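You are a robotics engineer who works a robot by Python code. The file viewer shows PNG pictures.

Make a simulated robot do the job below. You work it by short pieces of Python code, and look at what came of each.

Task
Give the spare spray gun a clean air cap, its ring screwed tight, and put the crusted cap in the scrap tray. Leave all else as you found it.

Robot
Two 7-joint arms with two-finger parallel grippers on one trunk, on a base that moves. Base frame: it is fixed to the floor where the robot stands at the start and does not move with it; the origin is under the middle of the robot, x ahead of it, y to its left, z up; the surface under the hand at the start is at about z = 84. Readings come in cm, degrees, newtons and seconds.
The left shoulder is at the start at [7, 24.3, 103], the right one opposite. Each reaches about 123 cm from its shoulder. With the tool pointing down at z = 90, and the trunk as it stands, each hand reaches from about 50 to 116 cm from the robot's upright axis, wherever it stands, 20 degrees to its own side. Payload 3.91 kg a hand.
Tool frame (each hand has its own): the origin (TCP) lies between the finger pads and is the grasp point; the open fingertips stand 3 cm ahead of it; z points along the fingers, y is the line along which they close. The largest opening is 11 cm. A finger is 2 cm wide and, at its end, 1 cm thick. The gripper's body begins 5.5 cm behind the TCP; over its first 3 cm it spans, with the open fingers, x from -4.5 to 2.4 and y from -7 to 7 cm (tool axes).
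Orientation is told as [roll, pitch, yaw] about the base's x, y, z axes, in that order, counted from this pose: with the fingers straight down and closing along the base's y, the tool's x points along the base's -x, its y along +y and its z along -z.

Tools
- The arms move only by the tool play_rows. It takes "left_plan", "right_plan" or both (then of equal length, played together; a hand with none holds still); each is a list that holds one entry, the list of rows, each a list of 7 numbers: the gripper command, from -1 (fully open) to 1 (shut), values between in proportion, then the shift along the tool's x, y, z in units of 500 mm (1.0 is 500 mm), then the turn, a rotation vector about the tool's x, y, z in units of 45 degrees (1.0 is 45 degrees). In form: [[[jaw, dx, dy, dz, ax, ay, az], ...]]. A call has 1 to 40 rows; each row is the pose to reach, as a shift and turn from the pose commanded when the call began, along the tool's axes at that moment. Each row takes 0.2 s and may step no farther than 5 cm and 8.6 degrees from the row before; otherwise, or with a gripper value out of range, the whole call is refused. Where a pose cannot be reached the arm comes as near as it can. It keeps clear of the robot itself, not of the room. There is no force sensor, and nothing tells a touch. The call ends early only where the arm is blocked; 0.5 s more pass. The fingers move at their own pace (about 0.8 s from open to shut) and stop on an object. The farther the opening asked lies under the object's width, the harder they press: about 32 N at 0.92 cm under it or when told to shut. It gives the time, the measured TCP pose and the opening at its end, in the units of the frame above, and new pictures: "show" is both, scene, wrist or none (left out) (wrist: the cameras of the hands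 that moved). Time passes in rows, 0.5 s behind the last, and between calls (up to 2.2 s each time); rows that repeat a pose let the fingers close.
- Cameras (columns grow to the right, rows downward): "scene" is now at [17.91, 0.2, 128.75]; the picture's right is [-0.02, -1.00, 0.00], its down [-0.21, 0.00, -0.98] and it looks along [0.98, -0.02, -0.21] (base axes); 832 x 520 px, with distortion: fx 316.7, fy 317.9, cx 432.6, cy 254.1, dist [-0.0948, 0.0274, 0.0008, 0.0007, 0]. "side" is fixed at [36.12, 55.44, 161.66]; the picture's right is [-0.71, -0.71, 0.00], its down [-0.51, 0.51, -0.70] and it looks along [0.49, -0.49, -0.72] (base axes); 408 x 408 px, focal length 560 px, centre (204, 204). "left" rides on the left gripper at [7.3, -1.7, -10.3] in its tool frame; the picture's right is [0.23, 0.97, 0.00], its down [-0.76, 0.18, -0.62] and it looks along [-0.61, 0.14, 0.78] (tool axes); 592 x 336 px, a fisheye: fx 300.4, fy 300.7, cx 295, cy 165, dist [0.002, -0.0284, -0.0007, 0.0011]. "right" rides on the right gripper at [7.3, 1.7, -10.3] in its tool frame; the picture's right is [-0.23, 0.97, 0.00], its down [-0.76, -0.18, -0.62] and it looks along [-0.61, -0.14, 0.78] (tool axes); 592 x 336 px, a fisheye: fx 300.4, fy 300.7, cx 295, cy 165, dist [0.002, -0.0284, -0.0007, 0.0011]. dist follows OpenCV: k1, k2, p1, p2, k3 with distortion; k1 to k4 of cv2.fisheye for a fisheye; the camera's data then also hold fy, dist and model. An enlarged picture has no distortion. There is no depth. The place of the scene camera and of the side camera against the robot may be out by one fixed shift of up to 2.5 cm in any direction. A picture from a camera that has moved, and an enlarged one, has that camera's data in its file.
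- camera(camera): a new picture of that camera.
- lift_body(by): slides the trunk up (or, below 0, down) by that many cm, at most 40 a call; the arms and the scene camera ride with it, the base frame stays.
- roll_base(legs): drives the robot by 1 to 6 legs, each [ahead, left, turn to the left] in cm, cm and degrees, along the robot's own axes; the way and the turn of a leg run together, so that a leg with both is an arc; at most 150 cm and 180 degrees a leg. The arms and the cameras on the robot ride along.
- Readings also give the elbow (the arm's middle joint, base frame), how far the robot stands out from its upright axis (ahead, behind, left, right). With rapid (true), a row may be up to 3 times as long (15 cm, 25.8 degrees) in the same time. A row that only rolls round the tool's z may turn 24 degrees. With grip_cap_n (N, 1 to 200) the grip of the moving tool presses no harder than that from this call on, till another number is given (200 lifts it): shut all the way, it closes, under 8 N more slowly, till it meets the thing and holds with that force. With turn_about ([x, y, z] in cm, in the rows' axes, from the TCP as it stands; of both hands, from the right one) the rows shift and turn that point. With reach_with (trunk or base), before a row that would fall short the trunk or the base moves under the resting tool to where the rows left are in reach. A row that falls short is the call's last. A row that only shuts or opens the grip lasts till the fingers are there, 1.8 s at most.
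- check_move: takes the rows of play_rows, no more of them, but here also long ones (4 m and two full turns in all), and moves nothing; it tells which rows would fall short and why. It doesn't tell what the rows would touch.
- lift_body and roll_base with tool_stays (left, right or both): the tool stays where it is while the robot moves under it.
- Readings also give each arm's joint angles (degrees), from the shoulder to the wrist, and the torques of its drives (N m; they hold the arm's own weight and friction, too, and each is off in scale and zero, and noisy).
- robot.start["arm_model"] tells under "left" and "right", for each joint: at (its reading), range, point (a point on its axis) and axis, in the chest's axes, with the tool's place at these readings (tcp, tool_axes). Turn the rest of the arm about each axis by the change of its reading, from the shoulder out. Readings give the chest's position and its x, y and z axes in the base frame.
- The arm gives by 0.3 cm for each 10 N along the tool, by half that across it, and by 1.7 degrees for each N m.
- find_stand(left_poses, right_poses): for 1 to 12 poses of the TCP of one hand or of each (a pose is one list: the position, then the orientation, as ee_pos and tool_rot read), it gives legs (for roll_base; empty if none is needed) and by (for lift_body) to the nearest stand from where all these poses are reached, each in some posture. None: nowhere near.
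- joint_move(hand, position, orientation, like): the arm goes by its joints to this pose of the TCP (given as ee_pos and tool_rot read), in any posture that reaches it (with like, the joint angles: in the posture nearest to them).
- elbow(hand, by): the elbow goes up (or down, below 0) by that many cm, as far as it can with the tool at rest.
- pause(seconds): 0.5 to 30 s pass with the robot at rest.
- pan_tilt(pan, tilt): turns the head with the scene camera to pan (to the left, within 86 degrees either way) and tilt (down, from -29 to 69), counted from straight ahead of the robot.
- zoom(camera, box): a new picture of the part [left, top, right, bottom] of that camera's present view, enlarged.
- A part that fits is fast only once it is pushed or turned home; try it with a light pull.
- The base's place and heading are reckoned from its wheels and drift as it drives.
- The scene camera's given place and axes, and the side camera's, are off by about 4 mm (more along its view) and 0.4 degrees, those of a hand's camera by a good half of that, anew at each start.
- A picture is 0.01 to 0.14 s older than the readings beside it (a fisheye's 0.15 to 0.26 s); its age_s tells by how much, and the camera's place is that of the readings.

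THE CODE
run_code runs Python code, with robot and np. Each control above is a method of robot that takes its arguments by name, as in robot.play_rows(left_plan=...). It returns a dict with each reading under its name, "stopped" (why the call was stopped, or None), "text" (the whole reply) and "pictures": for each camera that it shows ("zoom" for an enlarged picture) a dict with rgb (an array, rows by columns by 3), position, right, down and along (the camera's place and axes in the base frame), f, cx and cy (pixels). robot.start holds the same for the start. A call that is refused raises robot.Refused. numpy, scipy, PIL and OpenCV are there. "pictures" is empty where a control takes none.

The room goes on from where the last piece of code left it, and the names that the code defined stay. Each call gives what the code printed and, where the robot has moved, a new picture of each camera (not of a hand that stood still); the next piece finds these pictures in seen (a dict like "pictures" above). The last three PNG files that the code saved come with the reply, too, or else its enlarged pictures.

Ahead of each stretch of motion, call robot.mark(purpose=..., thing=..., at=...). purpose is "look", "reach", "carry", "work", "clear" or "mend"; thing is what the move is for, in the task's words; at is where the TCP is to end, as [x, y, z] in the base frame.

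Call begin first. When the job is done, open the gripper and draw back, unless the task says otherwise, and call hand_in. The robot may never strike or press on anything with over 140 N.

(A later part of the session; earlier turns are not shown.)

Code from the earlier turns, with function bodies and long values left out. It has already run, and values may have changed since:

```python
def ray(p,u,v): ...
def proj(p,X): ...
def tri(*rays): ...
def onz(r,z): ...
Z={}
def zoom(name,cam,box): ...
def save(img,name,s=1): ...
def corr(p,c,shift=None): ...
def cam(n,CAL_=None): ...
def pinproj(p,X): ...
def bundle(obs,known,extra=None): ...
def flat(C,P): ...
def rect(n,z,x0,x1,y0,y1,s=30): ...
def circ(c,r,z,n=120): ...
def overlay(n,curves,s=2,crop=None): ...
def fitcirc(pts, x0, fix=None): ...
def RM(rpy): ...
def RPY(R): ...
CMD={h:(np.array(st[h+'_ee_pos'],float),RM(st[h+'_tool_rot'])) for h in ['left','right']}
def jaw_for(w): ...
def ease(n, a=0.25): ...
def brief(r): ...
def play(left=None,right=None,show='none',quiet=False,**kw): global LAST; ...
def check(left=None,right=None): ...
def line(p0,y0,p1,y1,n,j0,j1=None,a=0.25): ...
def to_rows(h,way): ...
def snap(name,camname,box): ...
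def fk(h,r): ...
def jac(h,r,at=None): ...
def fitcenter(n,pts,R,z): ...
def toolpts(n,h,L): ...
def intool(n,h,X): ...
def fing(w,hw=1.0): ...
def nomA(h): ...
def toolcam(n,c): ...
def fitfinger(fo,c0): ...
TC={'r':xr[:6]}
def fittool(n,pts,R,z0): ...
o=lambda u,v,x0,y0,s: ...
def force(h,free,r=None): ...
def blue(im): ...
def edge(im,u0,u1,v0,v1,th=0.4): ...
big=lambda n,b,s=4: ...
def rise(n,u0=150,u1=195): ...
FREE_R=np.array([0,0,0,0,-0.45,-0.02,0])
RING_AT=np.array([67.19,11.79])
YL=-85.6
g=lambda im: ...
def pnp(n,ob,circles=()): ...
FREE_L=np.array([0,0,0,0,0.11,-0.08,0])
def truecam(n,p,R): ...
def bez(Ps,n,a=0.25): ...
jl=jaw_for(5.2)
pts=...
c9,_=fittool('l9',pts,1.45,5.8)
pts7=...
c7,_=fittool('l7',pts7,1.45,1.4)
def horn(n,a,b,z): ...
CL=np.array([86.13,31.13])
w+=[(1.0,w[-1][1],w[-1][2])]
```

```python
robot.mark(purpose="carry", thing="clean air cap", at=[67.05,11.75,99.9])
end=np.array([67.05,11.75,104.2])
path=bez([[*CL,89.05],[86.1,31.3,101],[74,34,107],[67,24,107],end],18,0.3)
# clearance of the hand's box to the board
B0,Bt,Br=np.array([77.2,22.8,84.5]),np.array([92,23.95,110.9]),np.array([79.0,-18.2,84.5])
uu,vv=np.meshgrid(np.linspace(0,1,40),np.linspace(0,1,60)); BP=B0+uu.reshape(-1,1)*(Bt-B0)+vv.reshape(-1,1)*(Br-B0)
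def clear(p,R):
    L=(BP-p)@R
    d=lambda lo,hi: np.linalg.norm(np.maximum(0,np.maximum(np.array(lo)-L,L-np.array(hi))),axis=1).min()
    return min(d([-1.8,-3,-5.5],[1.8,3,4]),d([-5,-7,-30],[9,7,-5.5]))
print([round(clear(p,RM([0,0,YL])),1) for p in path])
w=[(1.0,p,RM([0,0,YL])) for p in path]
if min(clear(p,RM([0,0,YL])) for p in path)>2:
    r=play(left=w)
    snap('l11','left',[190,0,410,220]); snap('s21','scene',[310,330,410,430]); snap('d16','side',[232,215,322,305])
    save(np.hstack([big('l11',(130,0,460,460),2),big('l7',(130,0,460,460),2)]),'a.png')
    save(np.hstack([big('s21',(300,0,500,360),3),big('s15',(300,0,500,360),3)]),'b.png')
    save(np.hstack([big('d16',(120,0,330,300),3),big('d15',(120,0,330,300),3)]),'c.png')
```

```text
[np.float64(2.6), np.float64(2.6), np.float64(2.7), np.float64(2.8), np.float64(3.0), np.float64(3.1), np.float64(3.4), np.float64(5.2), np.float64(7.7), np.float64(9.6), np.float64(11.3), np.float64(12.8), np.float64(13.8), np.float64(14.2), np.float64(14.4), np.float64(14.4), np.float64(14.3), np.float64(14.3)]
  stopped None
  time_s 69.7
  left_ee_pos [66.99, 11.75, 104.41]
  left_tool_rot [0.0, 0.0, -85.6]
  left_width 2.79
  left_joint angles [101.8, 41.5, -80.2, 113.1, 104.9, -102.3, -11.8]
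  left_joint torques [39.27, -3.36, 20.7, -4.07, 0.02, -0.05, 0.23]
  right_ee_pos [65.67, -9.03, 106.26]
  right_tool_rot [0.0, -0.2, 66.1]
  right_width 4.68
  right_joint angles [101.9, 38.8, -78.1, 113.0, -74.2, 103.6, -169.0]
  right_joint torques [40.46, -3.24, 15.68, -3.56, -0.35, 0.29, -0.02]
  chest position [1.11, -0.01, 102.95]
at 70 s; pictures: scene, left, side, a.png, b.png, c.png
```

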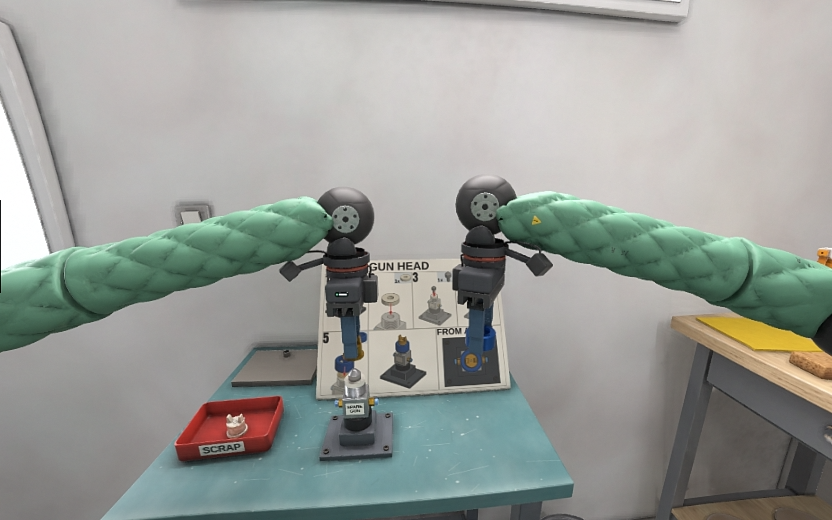

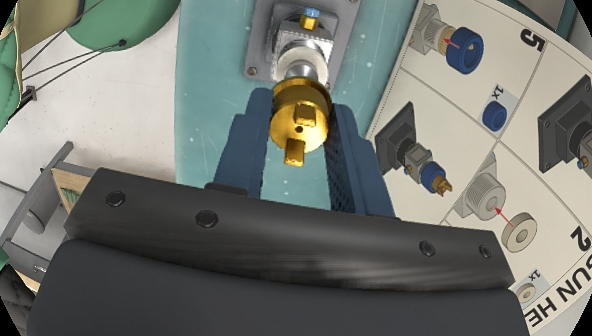

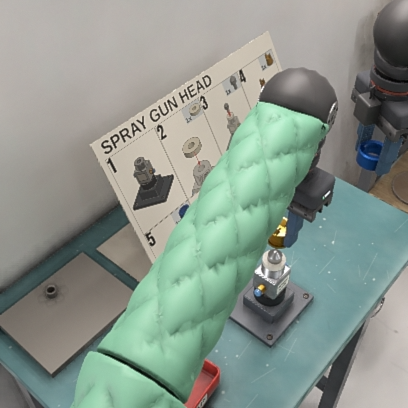

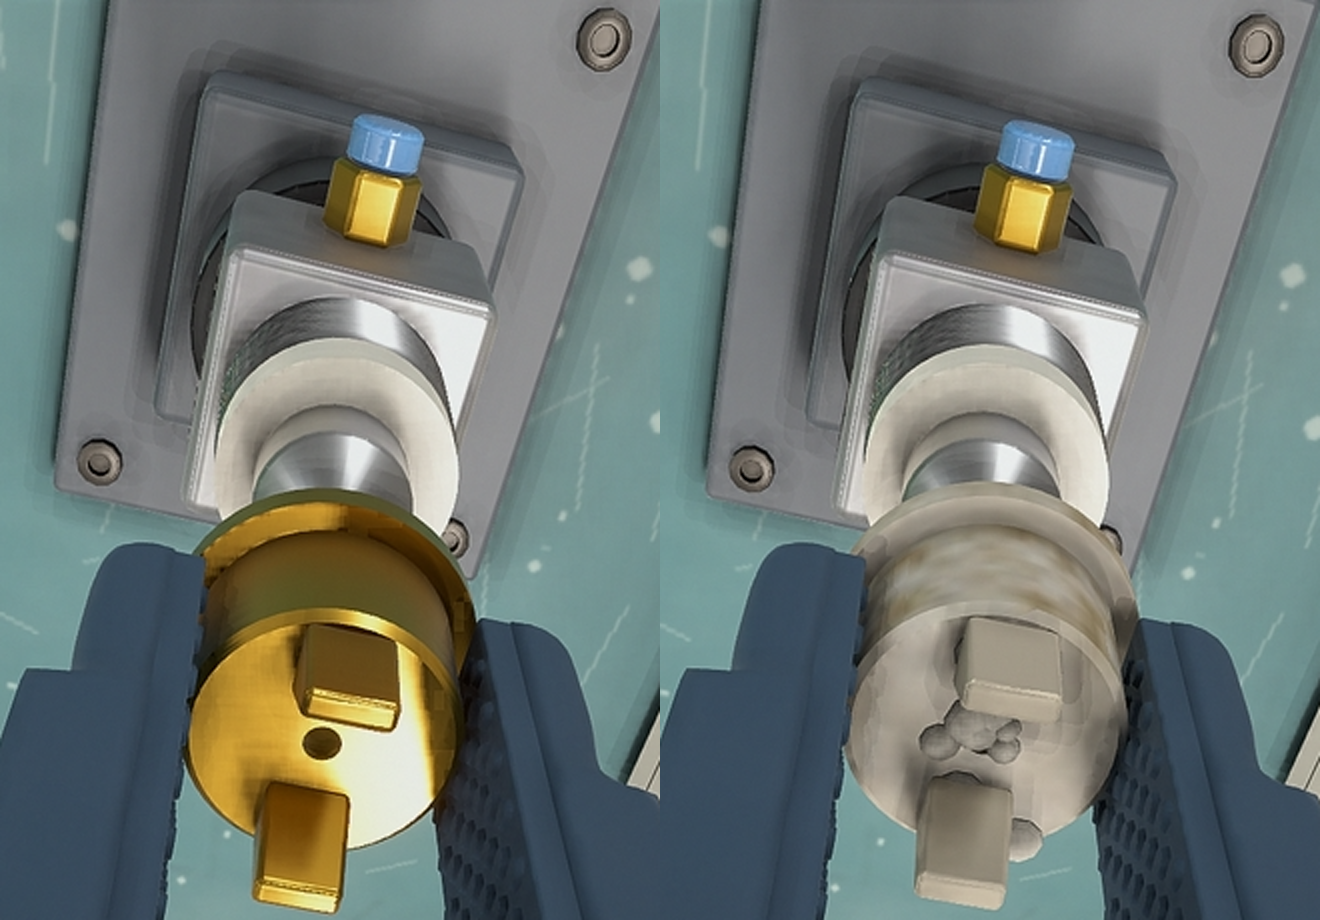

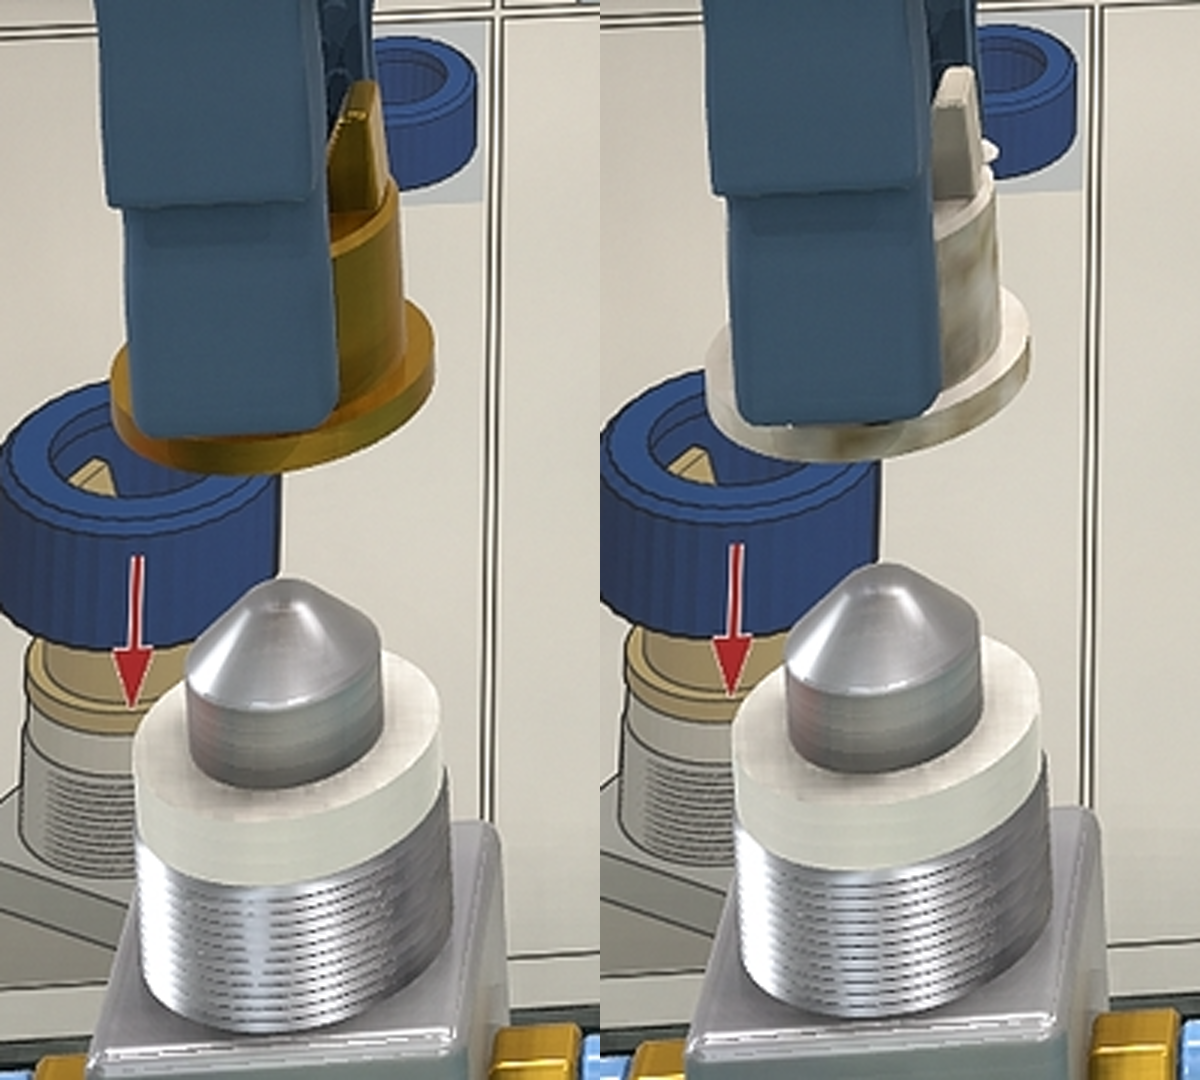

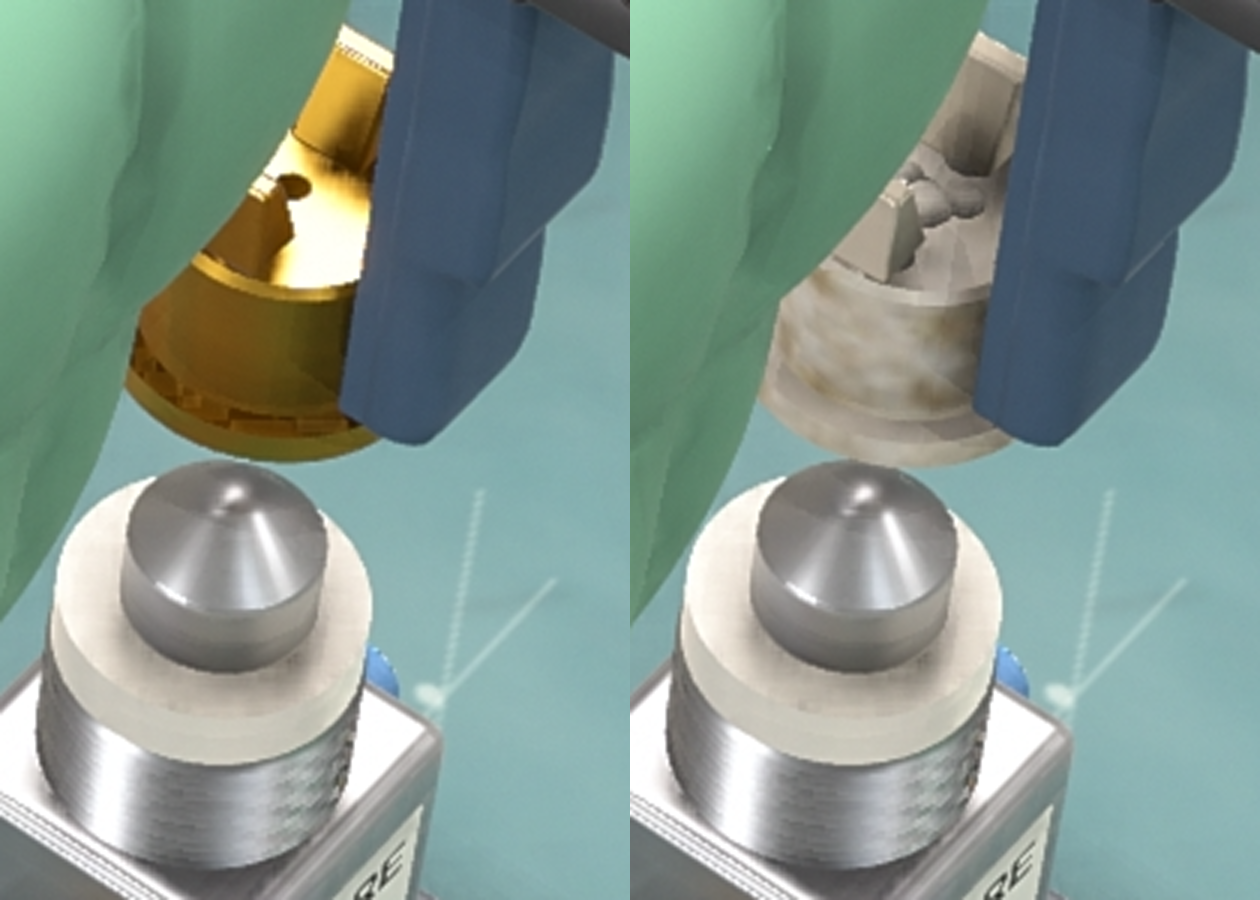

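```python
C2=np.array([67.08,11.78])
w=line(CMD['left'][0],YL,[*C2,99.8],YL,10,1.0,a=0.4)
r=play(left=w)
print(force('left',FREE_L))
snap('l12','left',[190,40,410,260]); snap('s22','scene',[310,330,410,430]); snap('d17','side',[232,215,322,305])
save(np.hstack([big('l12',(130,0,460,360),2),big('l6',(130,0,460,360),2)]),'a.png')
save(np.hstack([big('s22',(300,100,500,360),3),big('s14',(300,100,500,360),3)]),'b.png')
save(np.hstack([big('d17',(120,90,330,300),3),big('d14',(120,90,330,300),3)]),'c.png')
```

```text
stopped None
  time_s 71.9
  left_ee_pos [67.04, 11.65, 100.08]
  left_tool_rot [0.0, -0.1, -85.6]
  left_width 2.79
  left_joint angles [98.8, 42.2, -81.3, 114.7, 101.7, -100.2, -11.7]
  left_joint torques [37.44, -3.05, 19.43, -3.19, 0.01, 0.0, 0.2]
  right_ee_pos [65.67, -9.03, 106.27]
  right_tool_rot [0.0, -0.2, 66.1]
  right_width 4.68
  right_joint angles [101.9, 38.8, -78.1, 113.0, -74.1, 103.6, -169.0]
  right_joint torques [41.26, -3.52, 16.19, -4.22, -0.39, -0.09, -0.19]
  chest position [1.11, -0.01, 102.96]
(array([ 0.57 , -0.233]), np.float64(0.2))
at 72 s; pictures: scene, left, side, a.png, b.png, c.png
```

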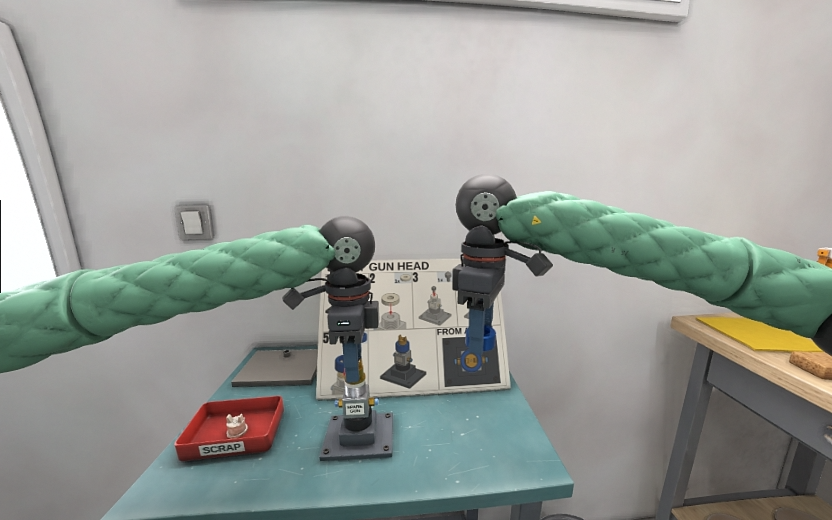

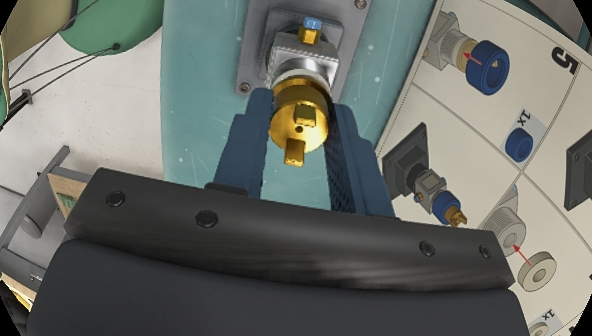

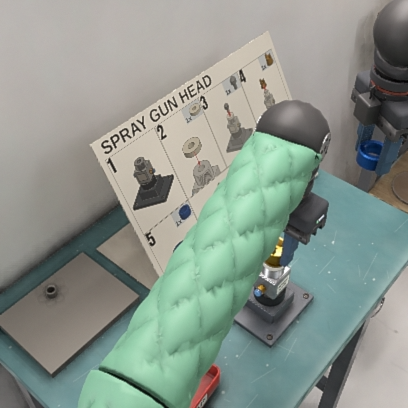

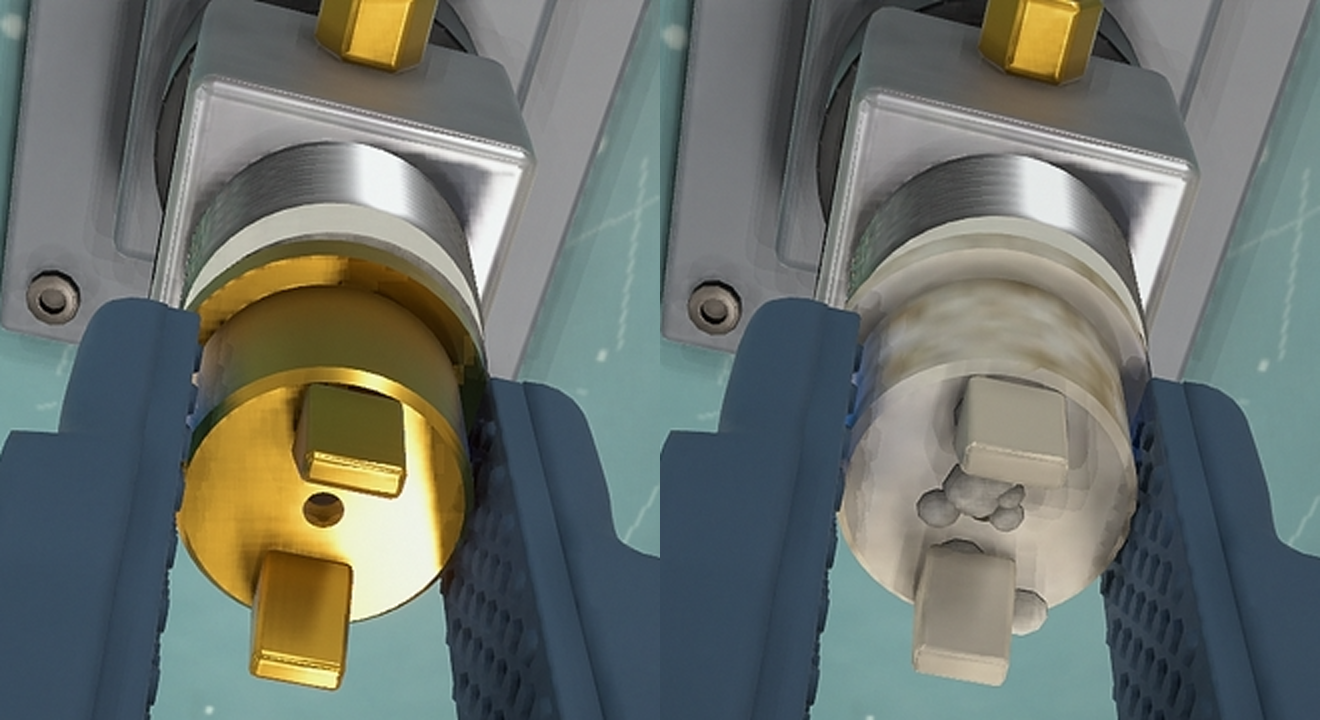

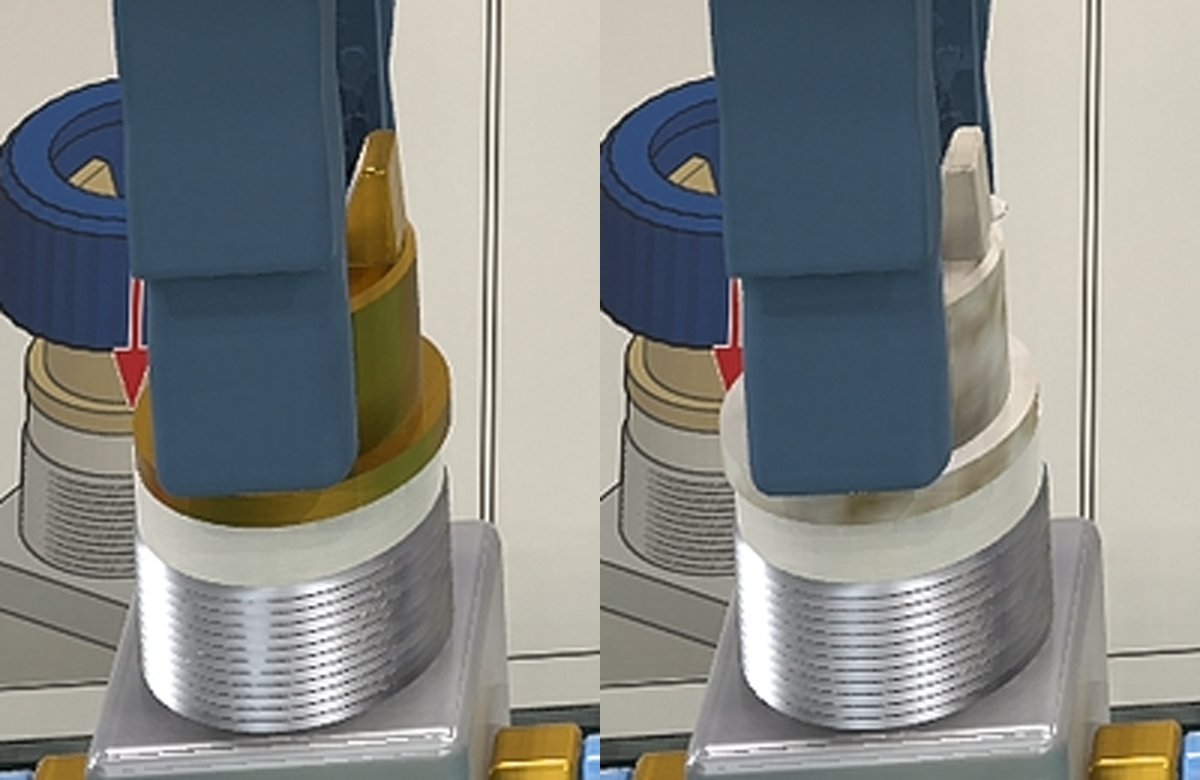

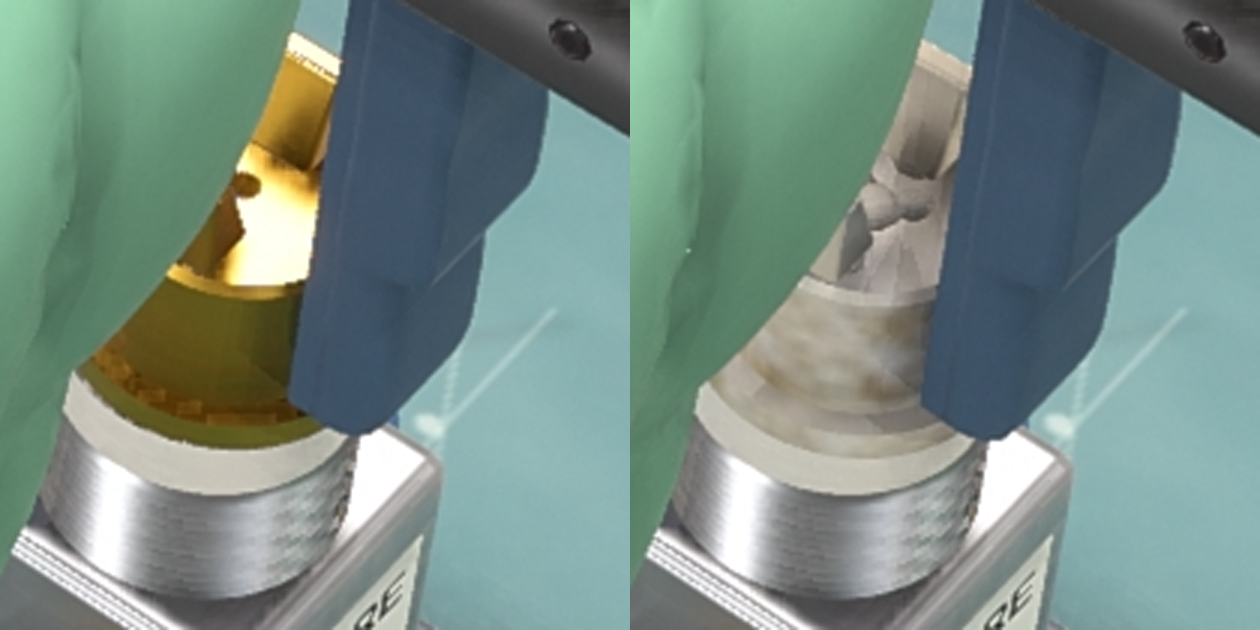

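```python
robot.mark(purpose="work", thing="clean air cap", at=[67.07,11.86,99.9])
C3=np.array([67.06,11.87])
w=line(CMD['left'][0],YL,[*C3,99.65],YL,2,1.0,a=0.4)
r=play(left=w)
print(force('left',FREE_L))
snap('l13','left',[190,40,410,260]); snap('s23','scene',[310,330,410,430]); snap('d18','side',[232,215,322,305])
save(np.hstack([big('l13',(130,0,460,360),2),big('l6',(130,0,460,360),2)]),'a.png')
save(np.hstack([big('s23',(300,100,500,360),3),big('s13',(300,100,500,360),3)]),'b.png')
save(np.hstack([big('d18',(120,90,330,300),3),big('d13',(120,90,330,300),3)]),'c.png')
```

```text
stopped None
  time_s 72.7
  left_ee_pos [67.05, 11.86, 100.16]
  left_tool_rot [-0.1, -0.2, -85.9]
  left_width 2.79
  left_joint angles [98.7, 42.3, -81.2, 114.7, 101.7, -100.2, -11.8]
  left_joint torques [35.99, -2.4, 18.15, -2.61, -0.17, -0.33, 0.18]
  right_ee_pos [65.67, -9.06, 106.25]
  right_tool_rot [0.0, -0.2, 66.1]
  right_width 4.68
  right_joint angles [101.9, 38.8, -78.1, 113.0, -74.2, 103.6, -169.1]
  right_joint torques [41.74, -5.17, 16.43, -5.44, -0.33, -0.31, -0.19]
  chest position [1.07, -0.03, 102.96]
(array([0.973, 1.518]), np.float64(0.18))
at 73 s; pictures: scene, side, a.png, b.png, c.png
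```

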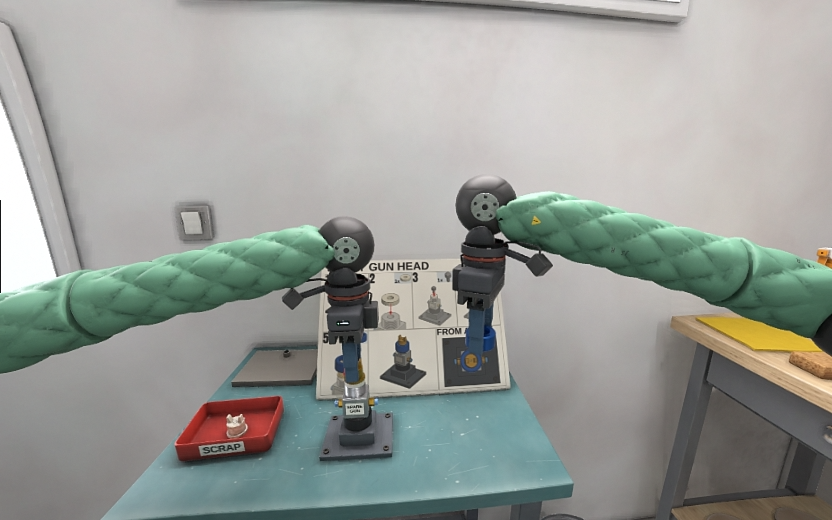

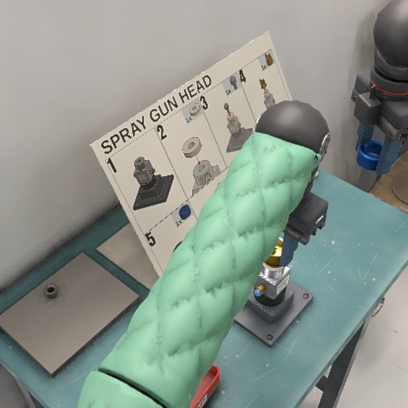

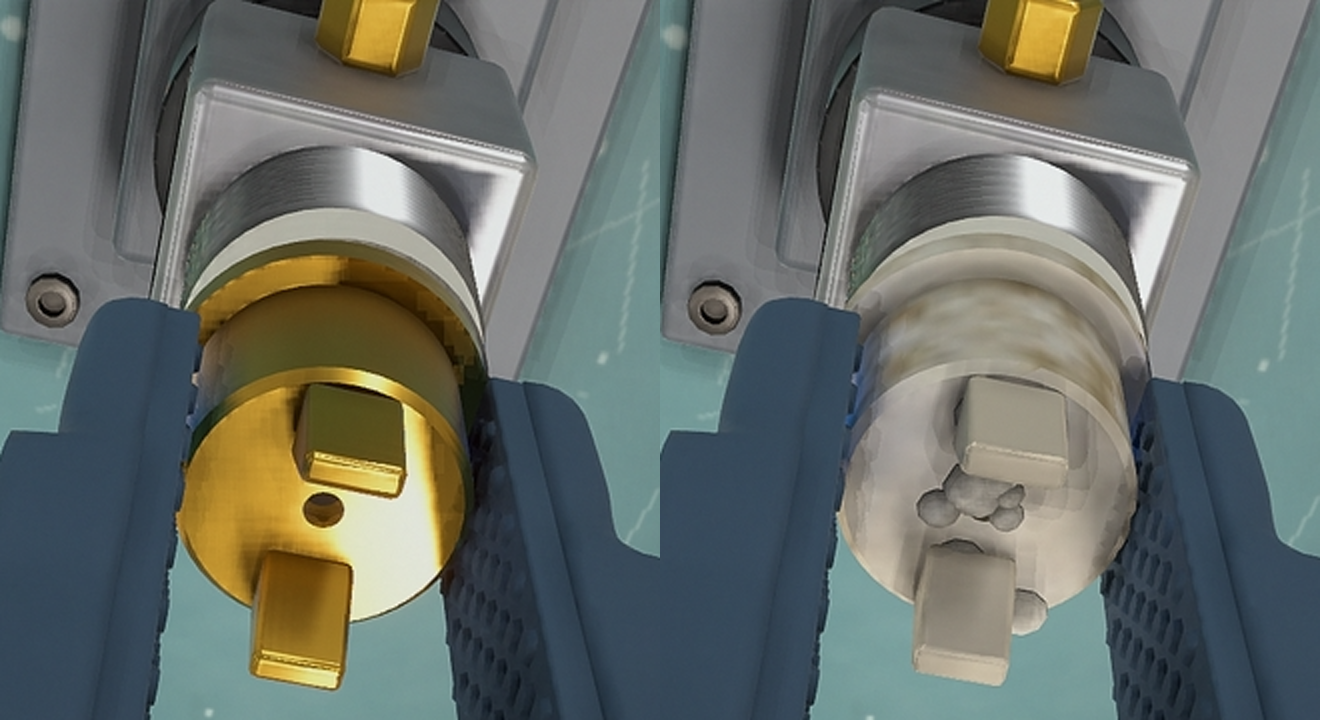

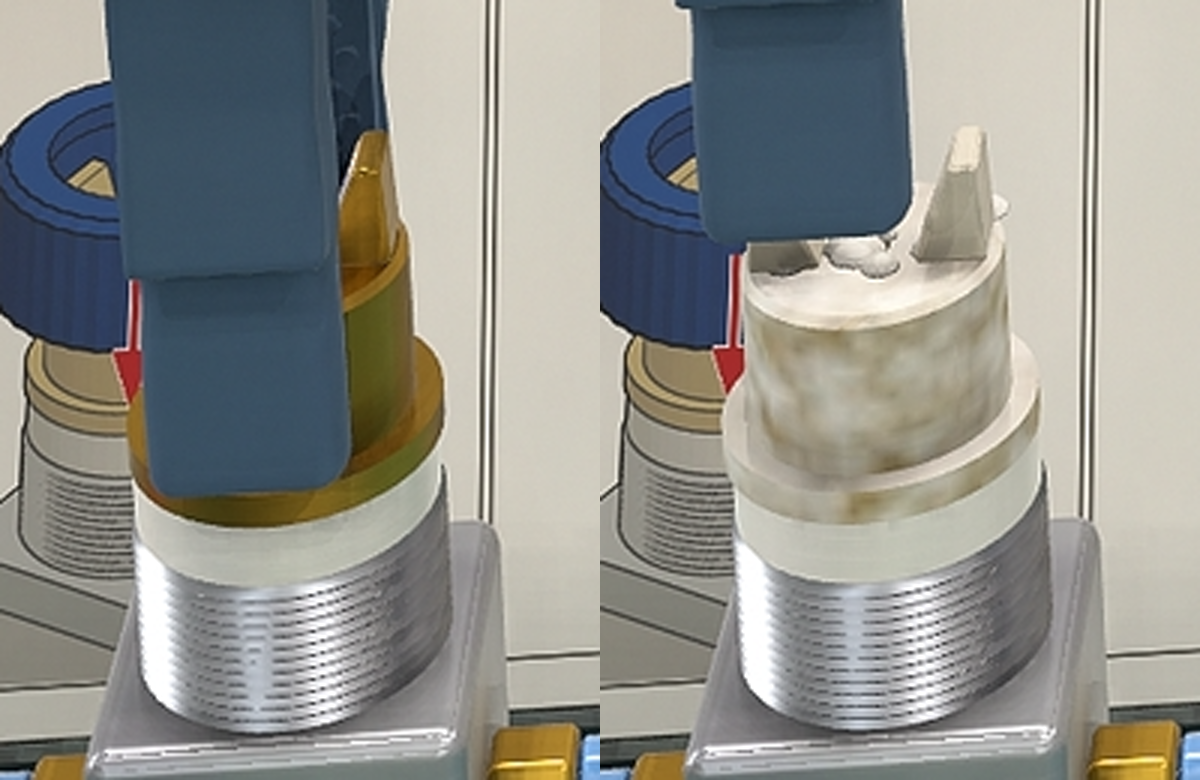

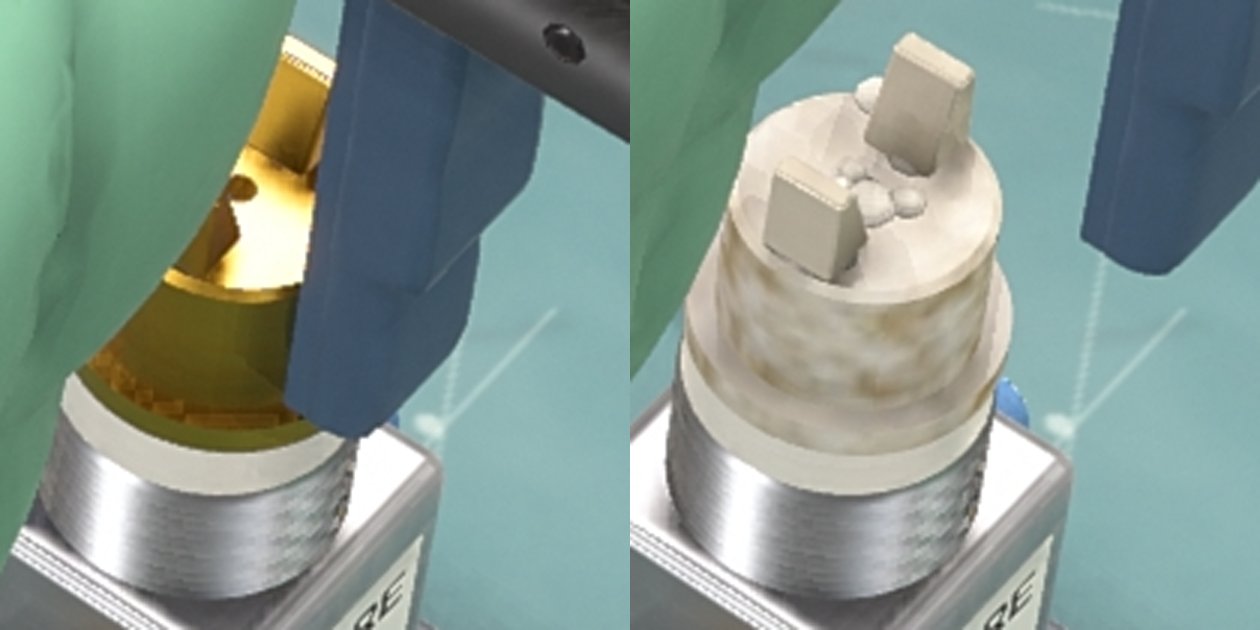

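```python
robot.mark(purpose="clear", thing="clean air cap", at=[67.06,11.87,104.5])
p=CMD['left'][0]; Rl=RM([0,0,YL])
w=[(jl,p,Rl)]+[(jl,p+[0,0,dz],Rl) for dz in (0.5,1.6,3.2,4.9)]
r=play(left=w,quiet=True)
robot.mark(purpose="carry", thing="ring of the spare spray gun", at=[67.19,11.79,105.0])
path=bez([CMD['left'][0],[66.5,16,107],[62,32,106],[57,47,105]],13,0.3)
wl=[(jl+(-1-jl)*s,q,RM([0,0,YL+(-50-YL)*s])) for q,s in zip(path,ease(13,0.3))]
pr,Rr=CMD['right']
wr=[(1.0,pr,Rr)]*4+line(pr,66,[*RING_AT,105.0],72,11,1.0,a=0.35)
r=play(left=wl,right=wr)
snap('r16','right',[150,30,450,290]); snap('s24','scene',[310,330,410,430]); snap('d19','side',[232,215,322,305])
save(np.hstack([big('r16',(130,0,430,360),2),big('r15',(130,0,430,360),2)]),'a.png')
save(np.hstack([big('s24',(300,0,500,360),3),big('s12',(300,0,500,360),3)]),'b.png')
save(np.hstack([big('d19',(110,0,320,300),3),big('d12',(110,0,320,300),3)]),'c.png')
```

```text
stopped None
  time_s 78.7
  left_ee_pos [56.89, 47.06, 105.16]
  left_tool_rot [-0.1, 0.0, -50.1]
  left_width 10.99
  left_joint angles [102.2, 79.2, -76.9, 120.8, 104.9, -109.9, -5.6]
  left_joint torques [19.95, -9.18, 18.41, -3.71, 0.1, -0.03, 0.26]
  right_ee_pos [66.96, 11.77, 105.26]
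  right_tool_rot [0.2, -0.2, 71.8]
  right_width 4.68
  right_joint angles [101.1, 17.6, -79.3, 100.8, -77.1, 101.2, -166.5]
  right_joint torques [47.38, -1.61, 16.28, -2.47, -0.31, 0.18, -0.45]
  chest position [0.89, 0.34, 103.12]
at 79 s; pictures: scene, right, left, side, a.png, b.png, c.png
```

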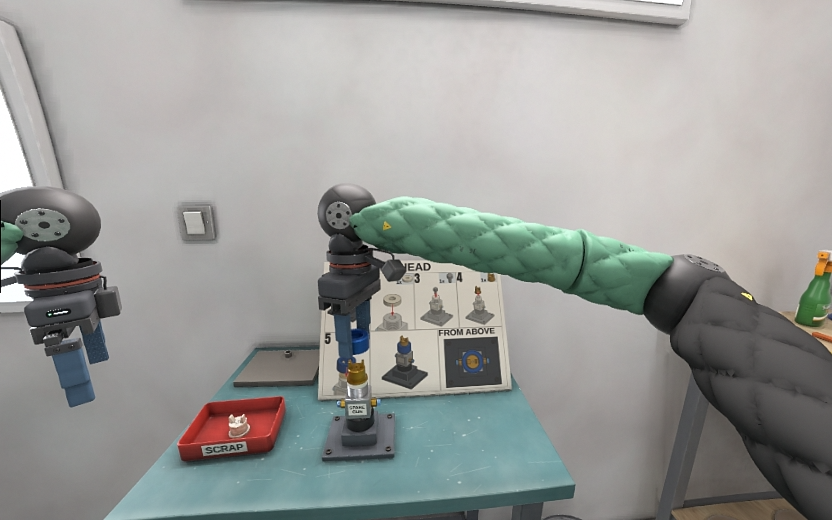

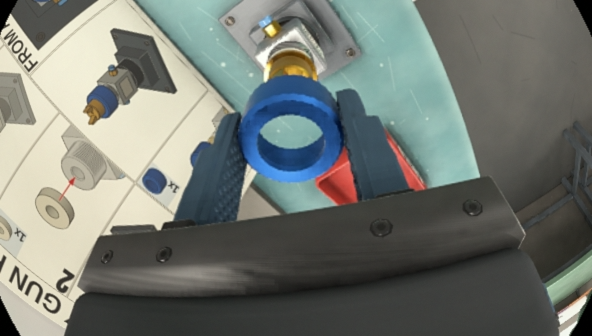

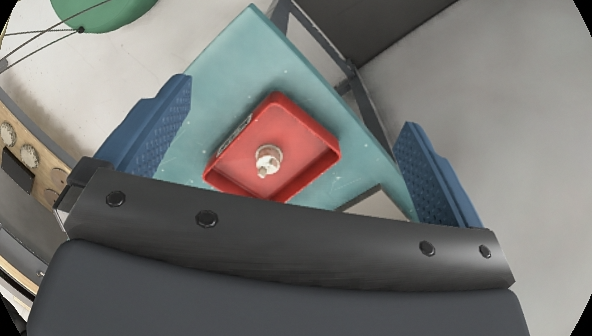

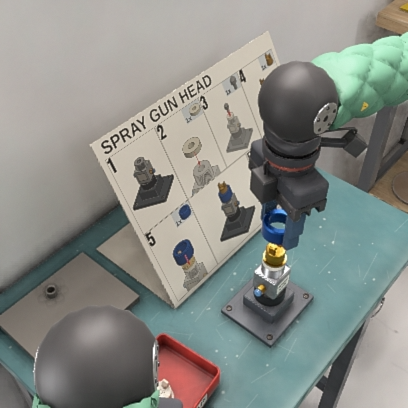

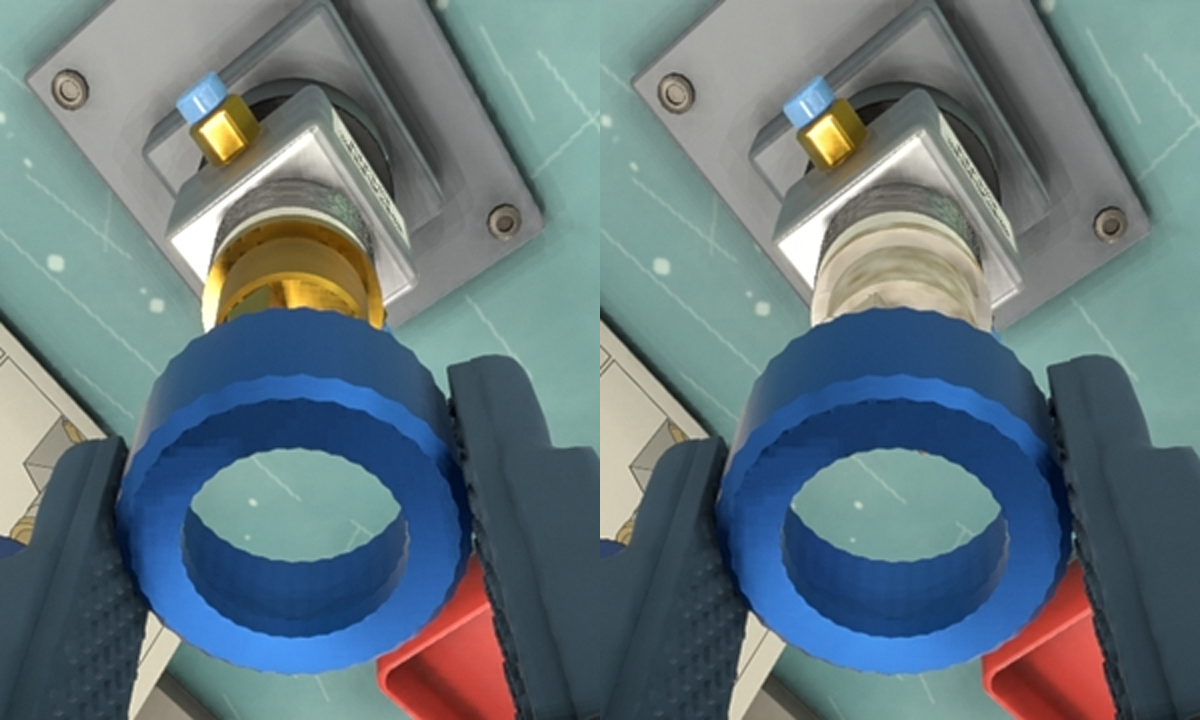

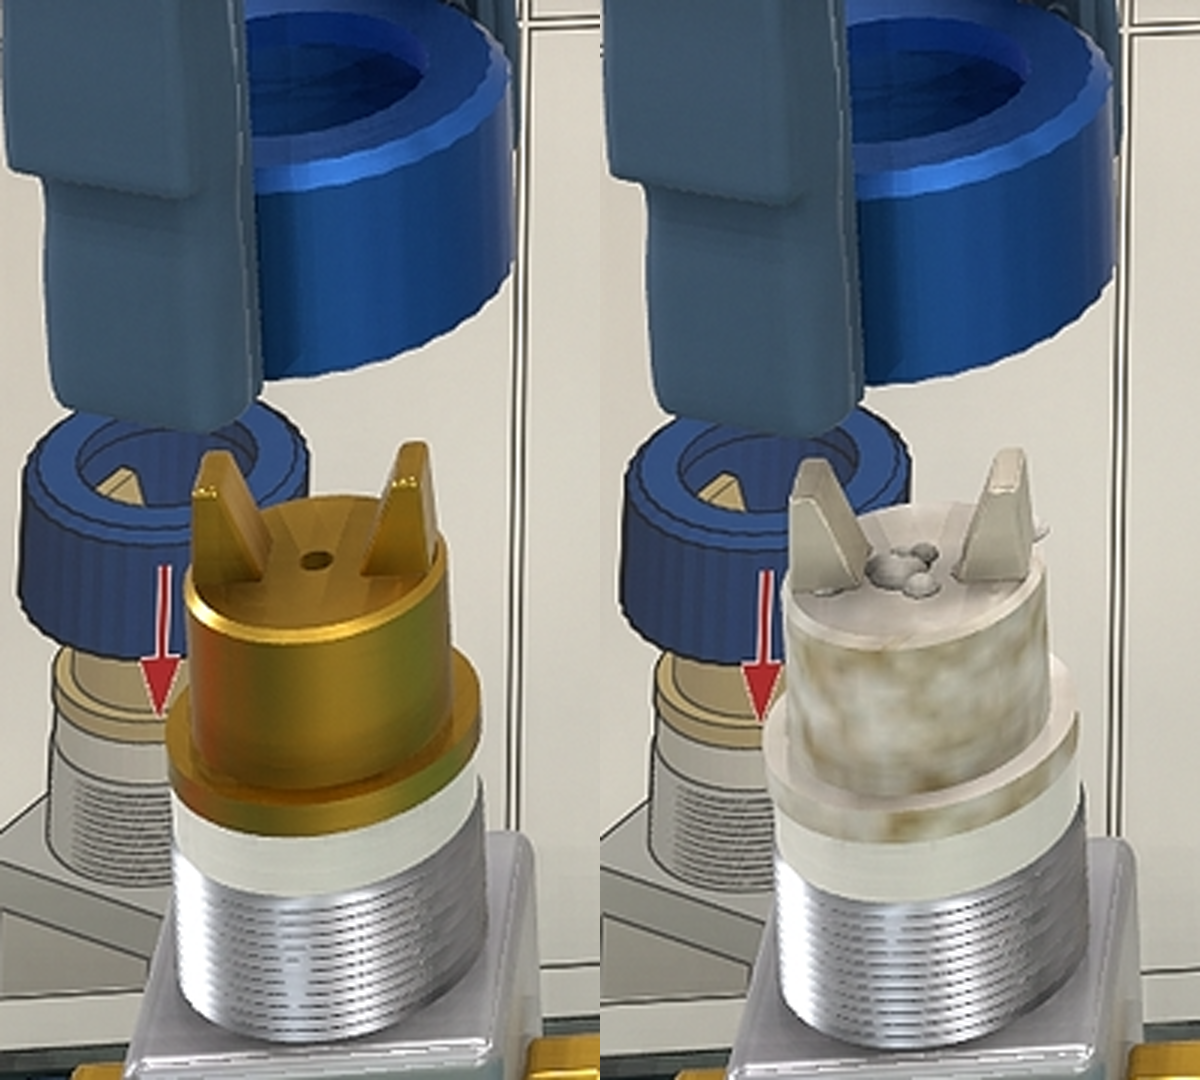

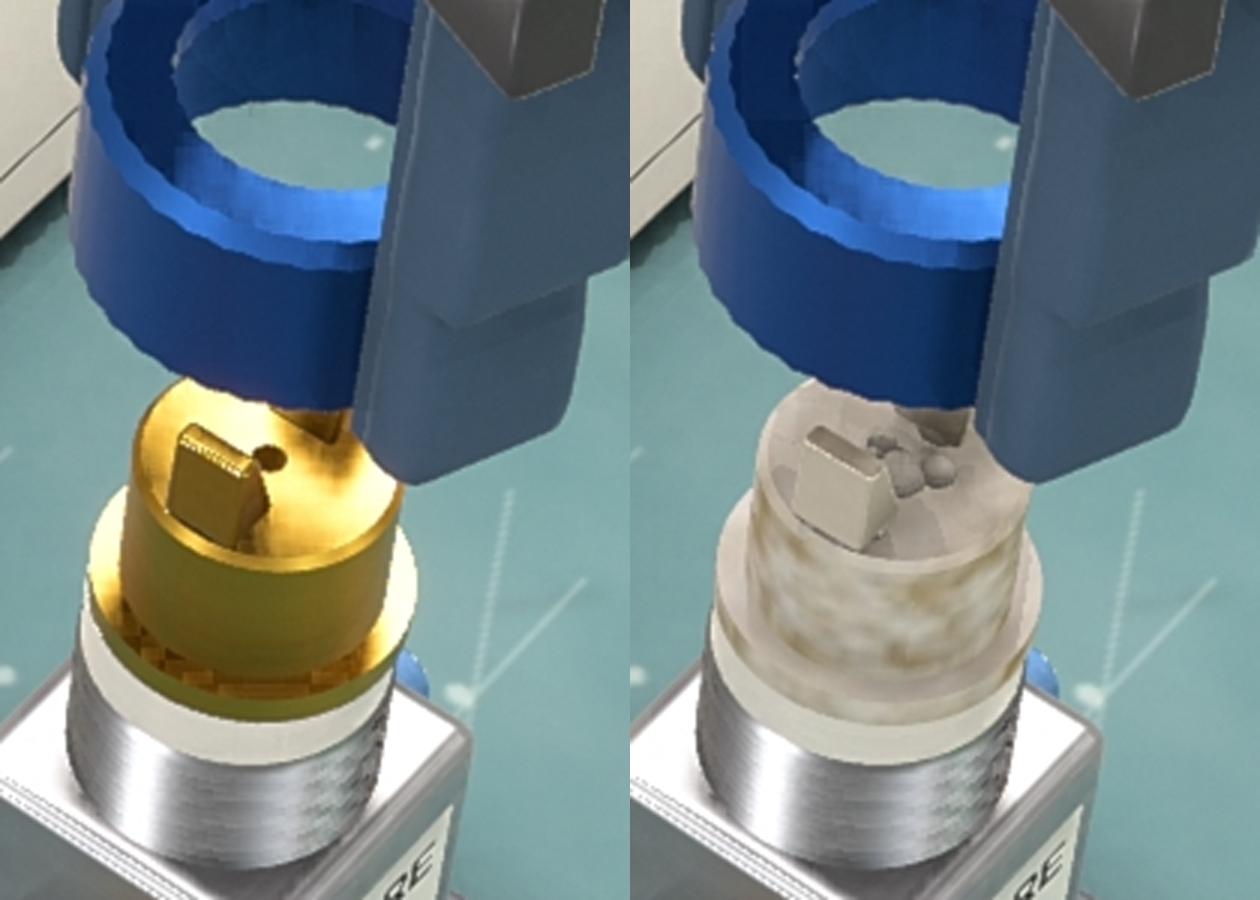

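```python
robot.mark(purpose="carry", thing="ring of the spare spray gun", at=[67.22,11.82,98.1])
RA=np.array([67.23,11.82])
zs=[104.6,103.8,102.7,101.6,100.7,100.1,99.7,99.35,99.05,98.8,98.7]
w=[(1.0,np.array([*RA,z]),RM([0,0,72])) for z in zs]
r=play(right=w)
print(force('right',FREE_R))
snap('r17','right',[150,30,450,290]); snap('s25','scene',[310,330,410,430]); snap('d20','side',[232,215,322,305])
print('rise',rise('d20'),'expected',98.7-97.53)
save(np.hstack([big('r17',(130,60,430,400),2),big('r14',(130,60,430,400),2)]),'a.png')
save(np.hstack([big('s25',(300,100,500,360),3),big('s11',(300,100,500,360),3)]),'b.png')
save(np.hstack([big('d20',(100,80,310,300),3),big('d11',(100,80,310,300),3)]),'c.png')
```

```text
stopped None
  time_s 81.2
  left_ee_pos [56.9, 47.06, 105.15]
  left_tool_rot [-0.1, 0.0, -50.1]
  left_width 10.99
  left_joint angles [103.5, 79.2, -78.3, 120.7, 105.1, -109.7, -5.7]
  left_joint torques [19.44, -9.57, 18.51, -3.77, 0.13, -0.06, 0.25]
  right_ee_pos [66.99, 11.8, 98.99]
  right_tool_rot [0.2, -0.1, 71.8]
  right_width 4.68
  right_joint angles [98.0, 18.2, -82.4, 103.0, -80.6, 97.6, -166.0]
  right_joint torques [46.05, -2.04, 16.0, -0.29, -0.26, -0.11, 0.0]
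  chest position [0.89, 0.34, 103.07]
(array([-0.88 ,  0.492]), np.float64(0.0))
rise 1.0419248952800322 expected 1.1700000000000017
at 81 s; pictures: scene, right, side, a.png, b.png, c.png
```

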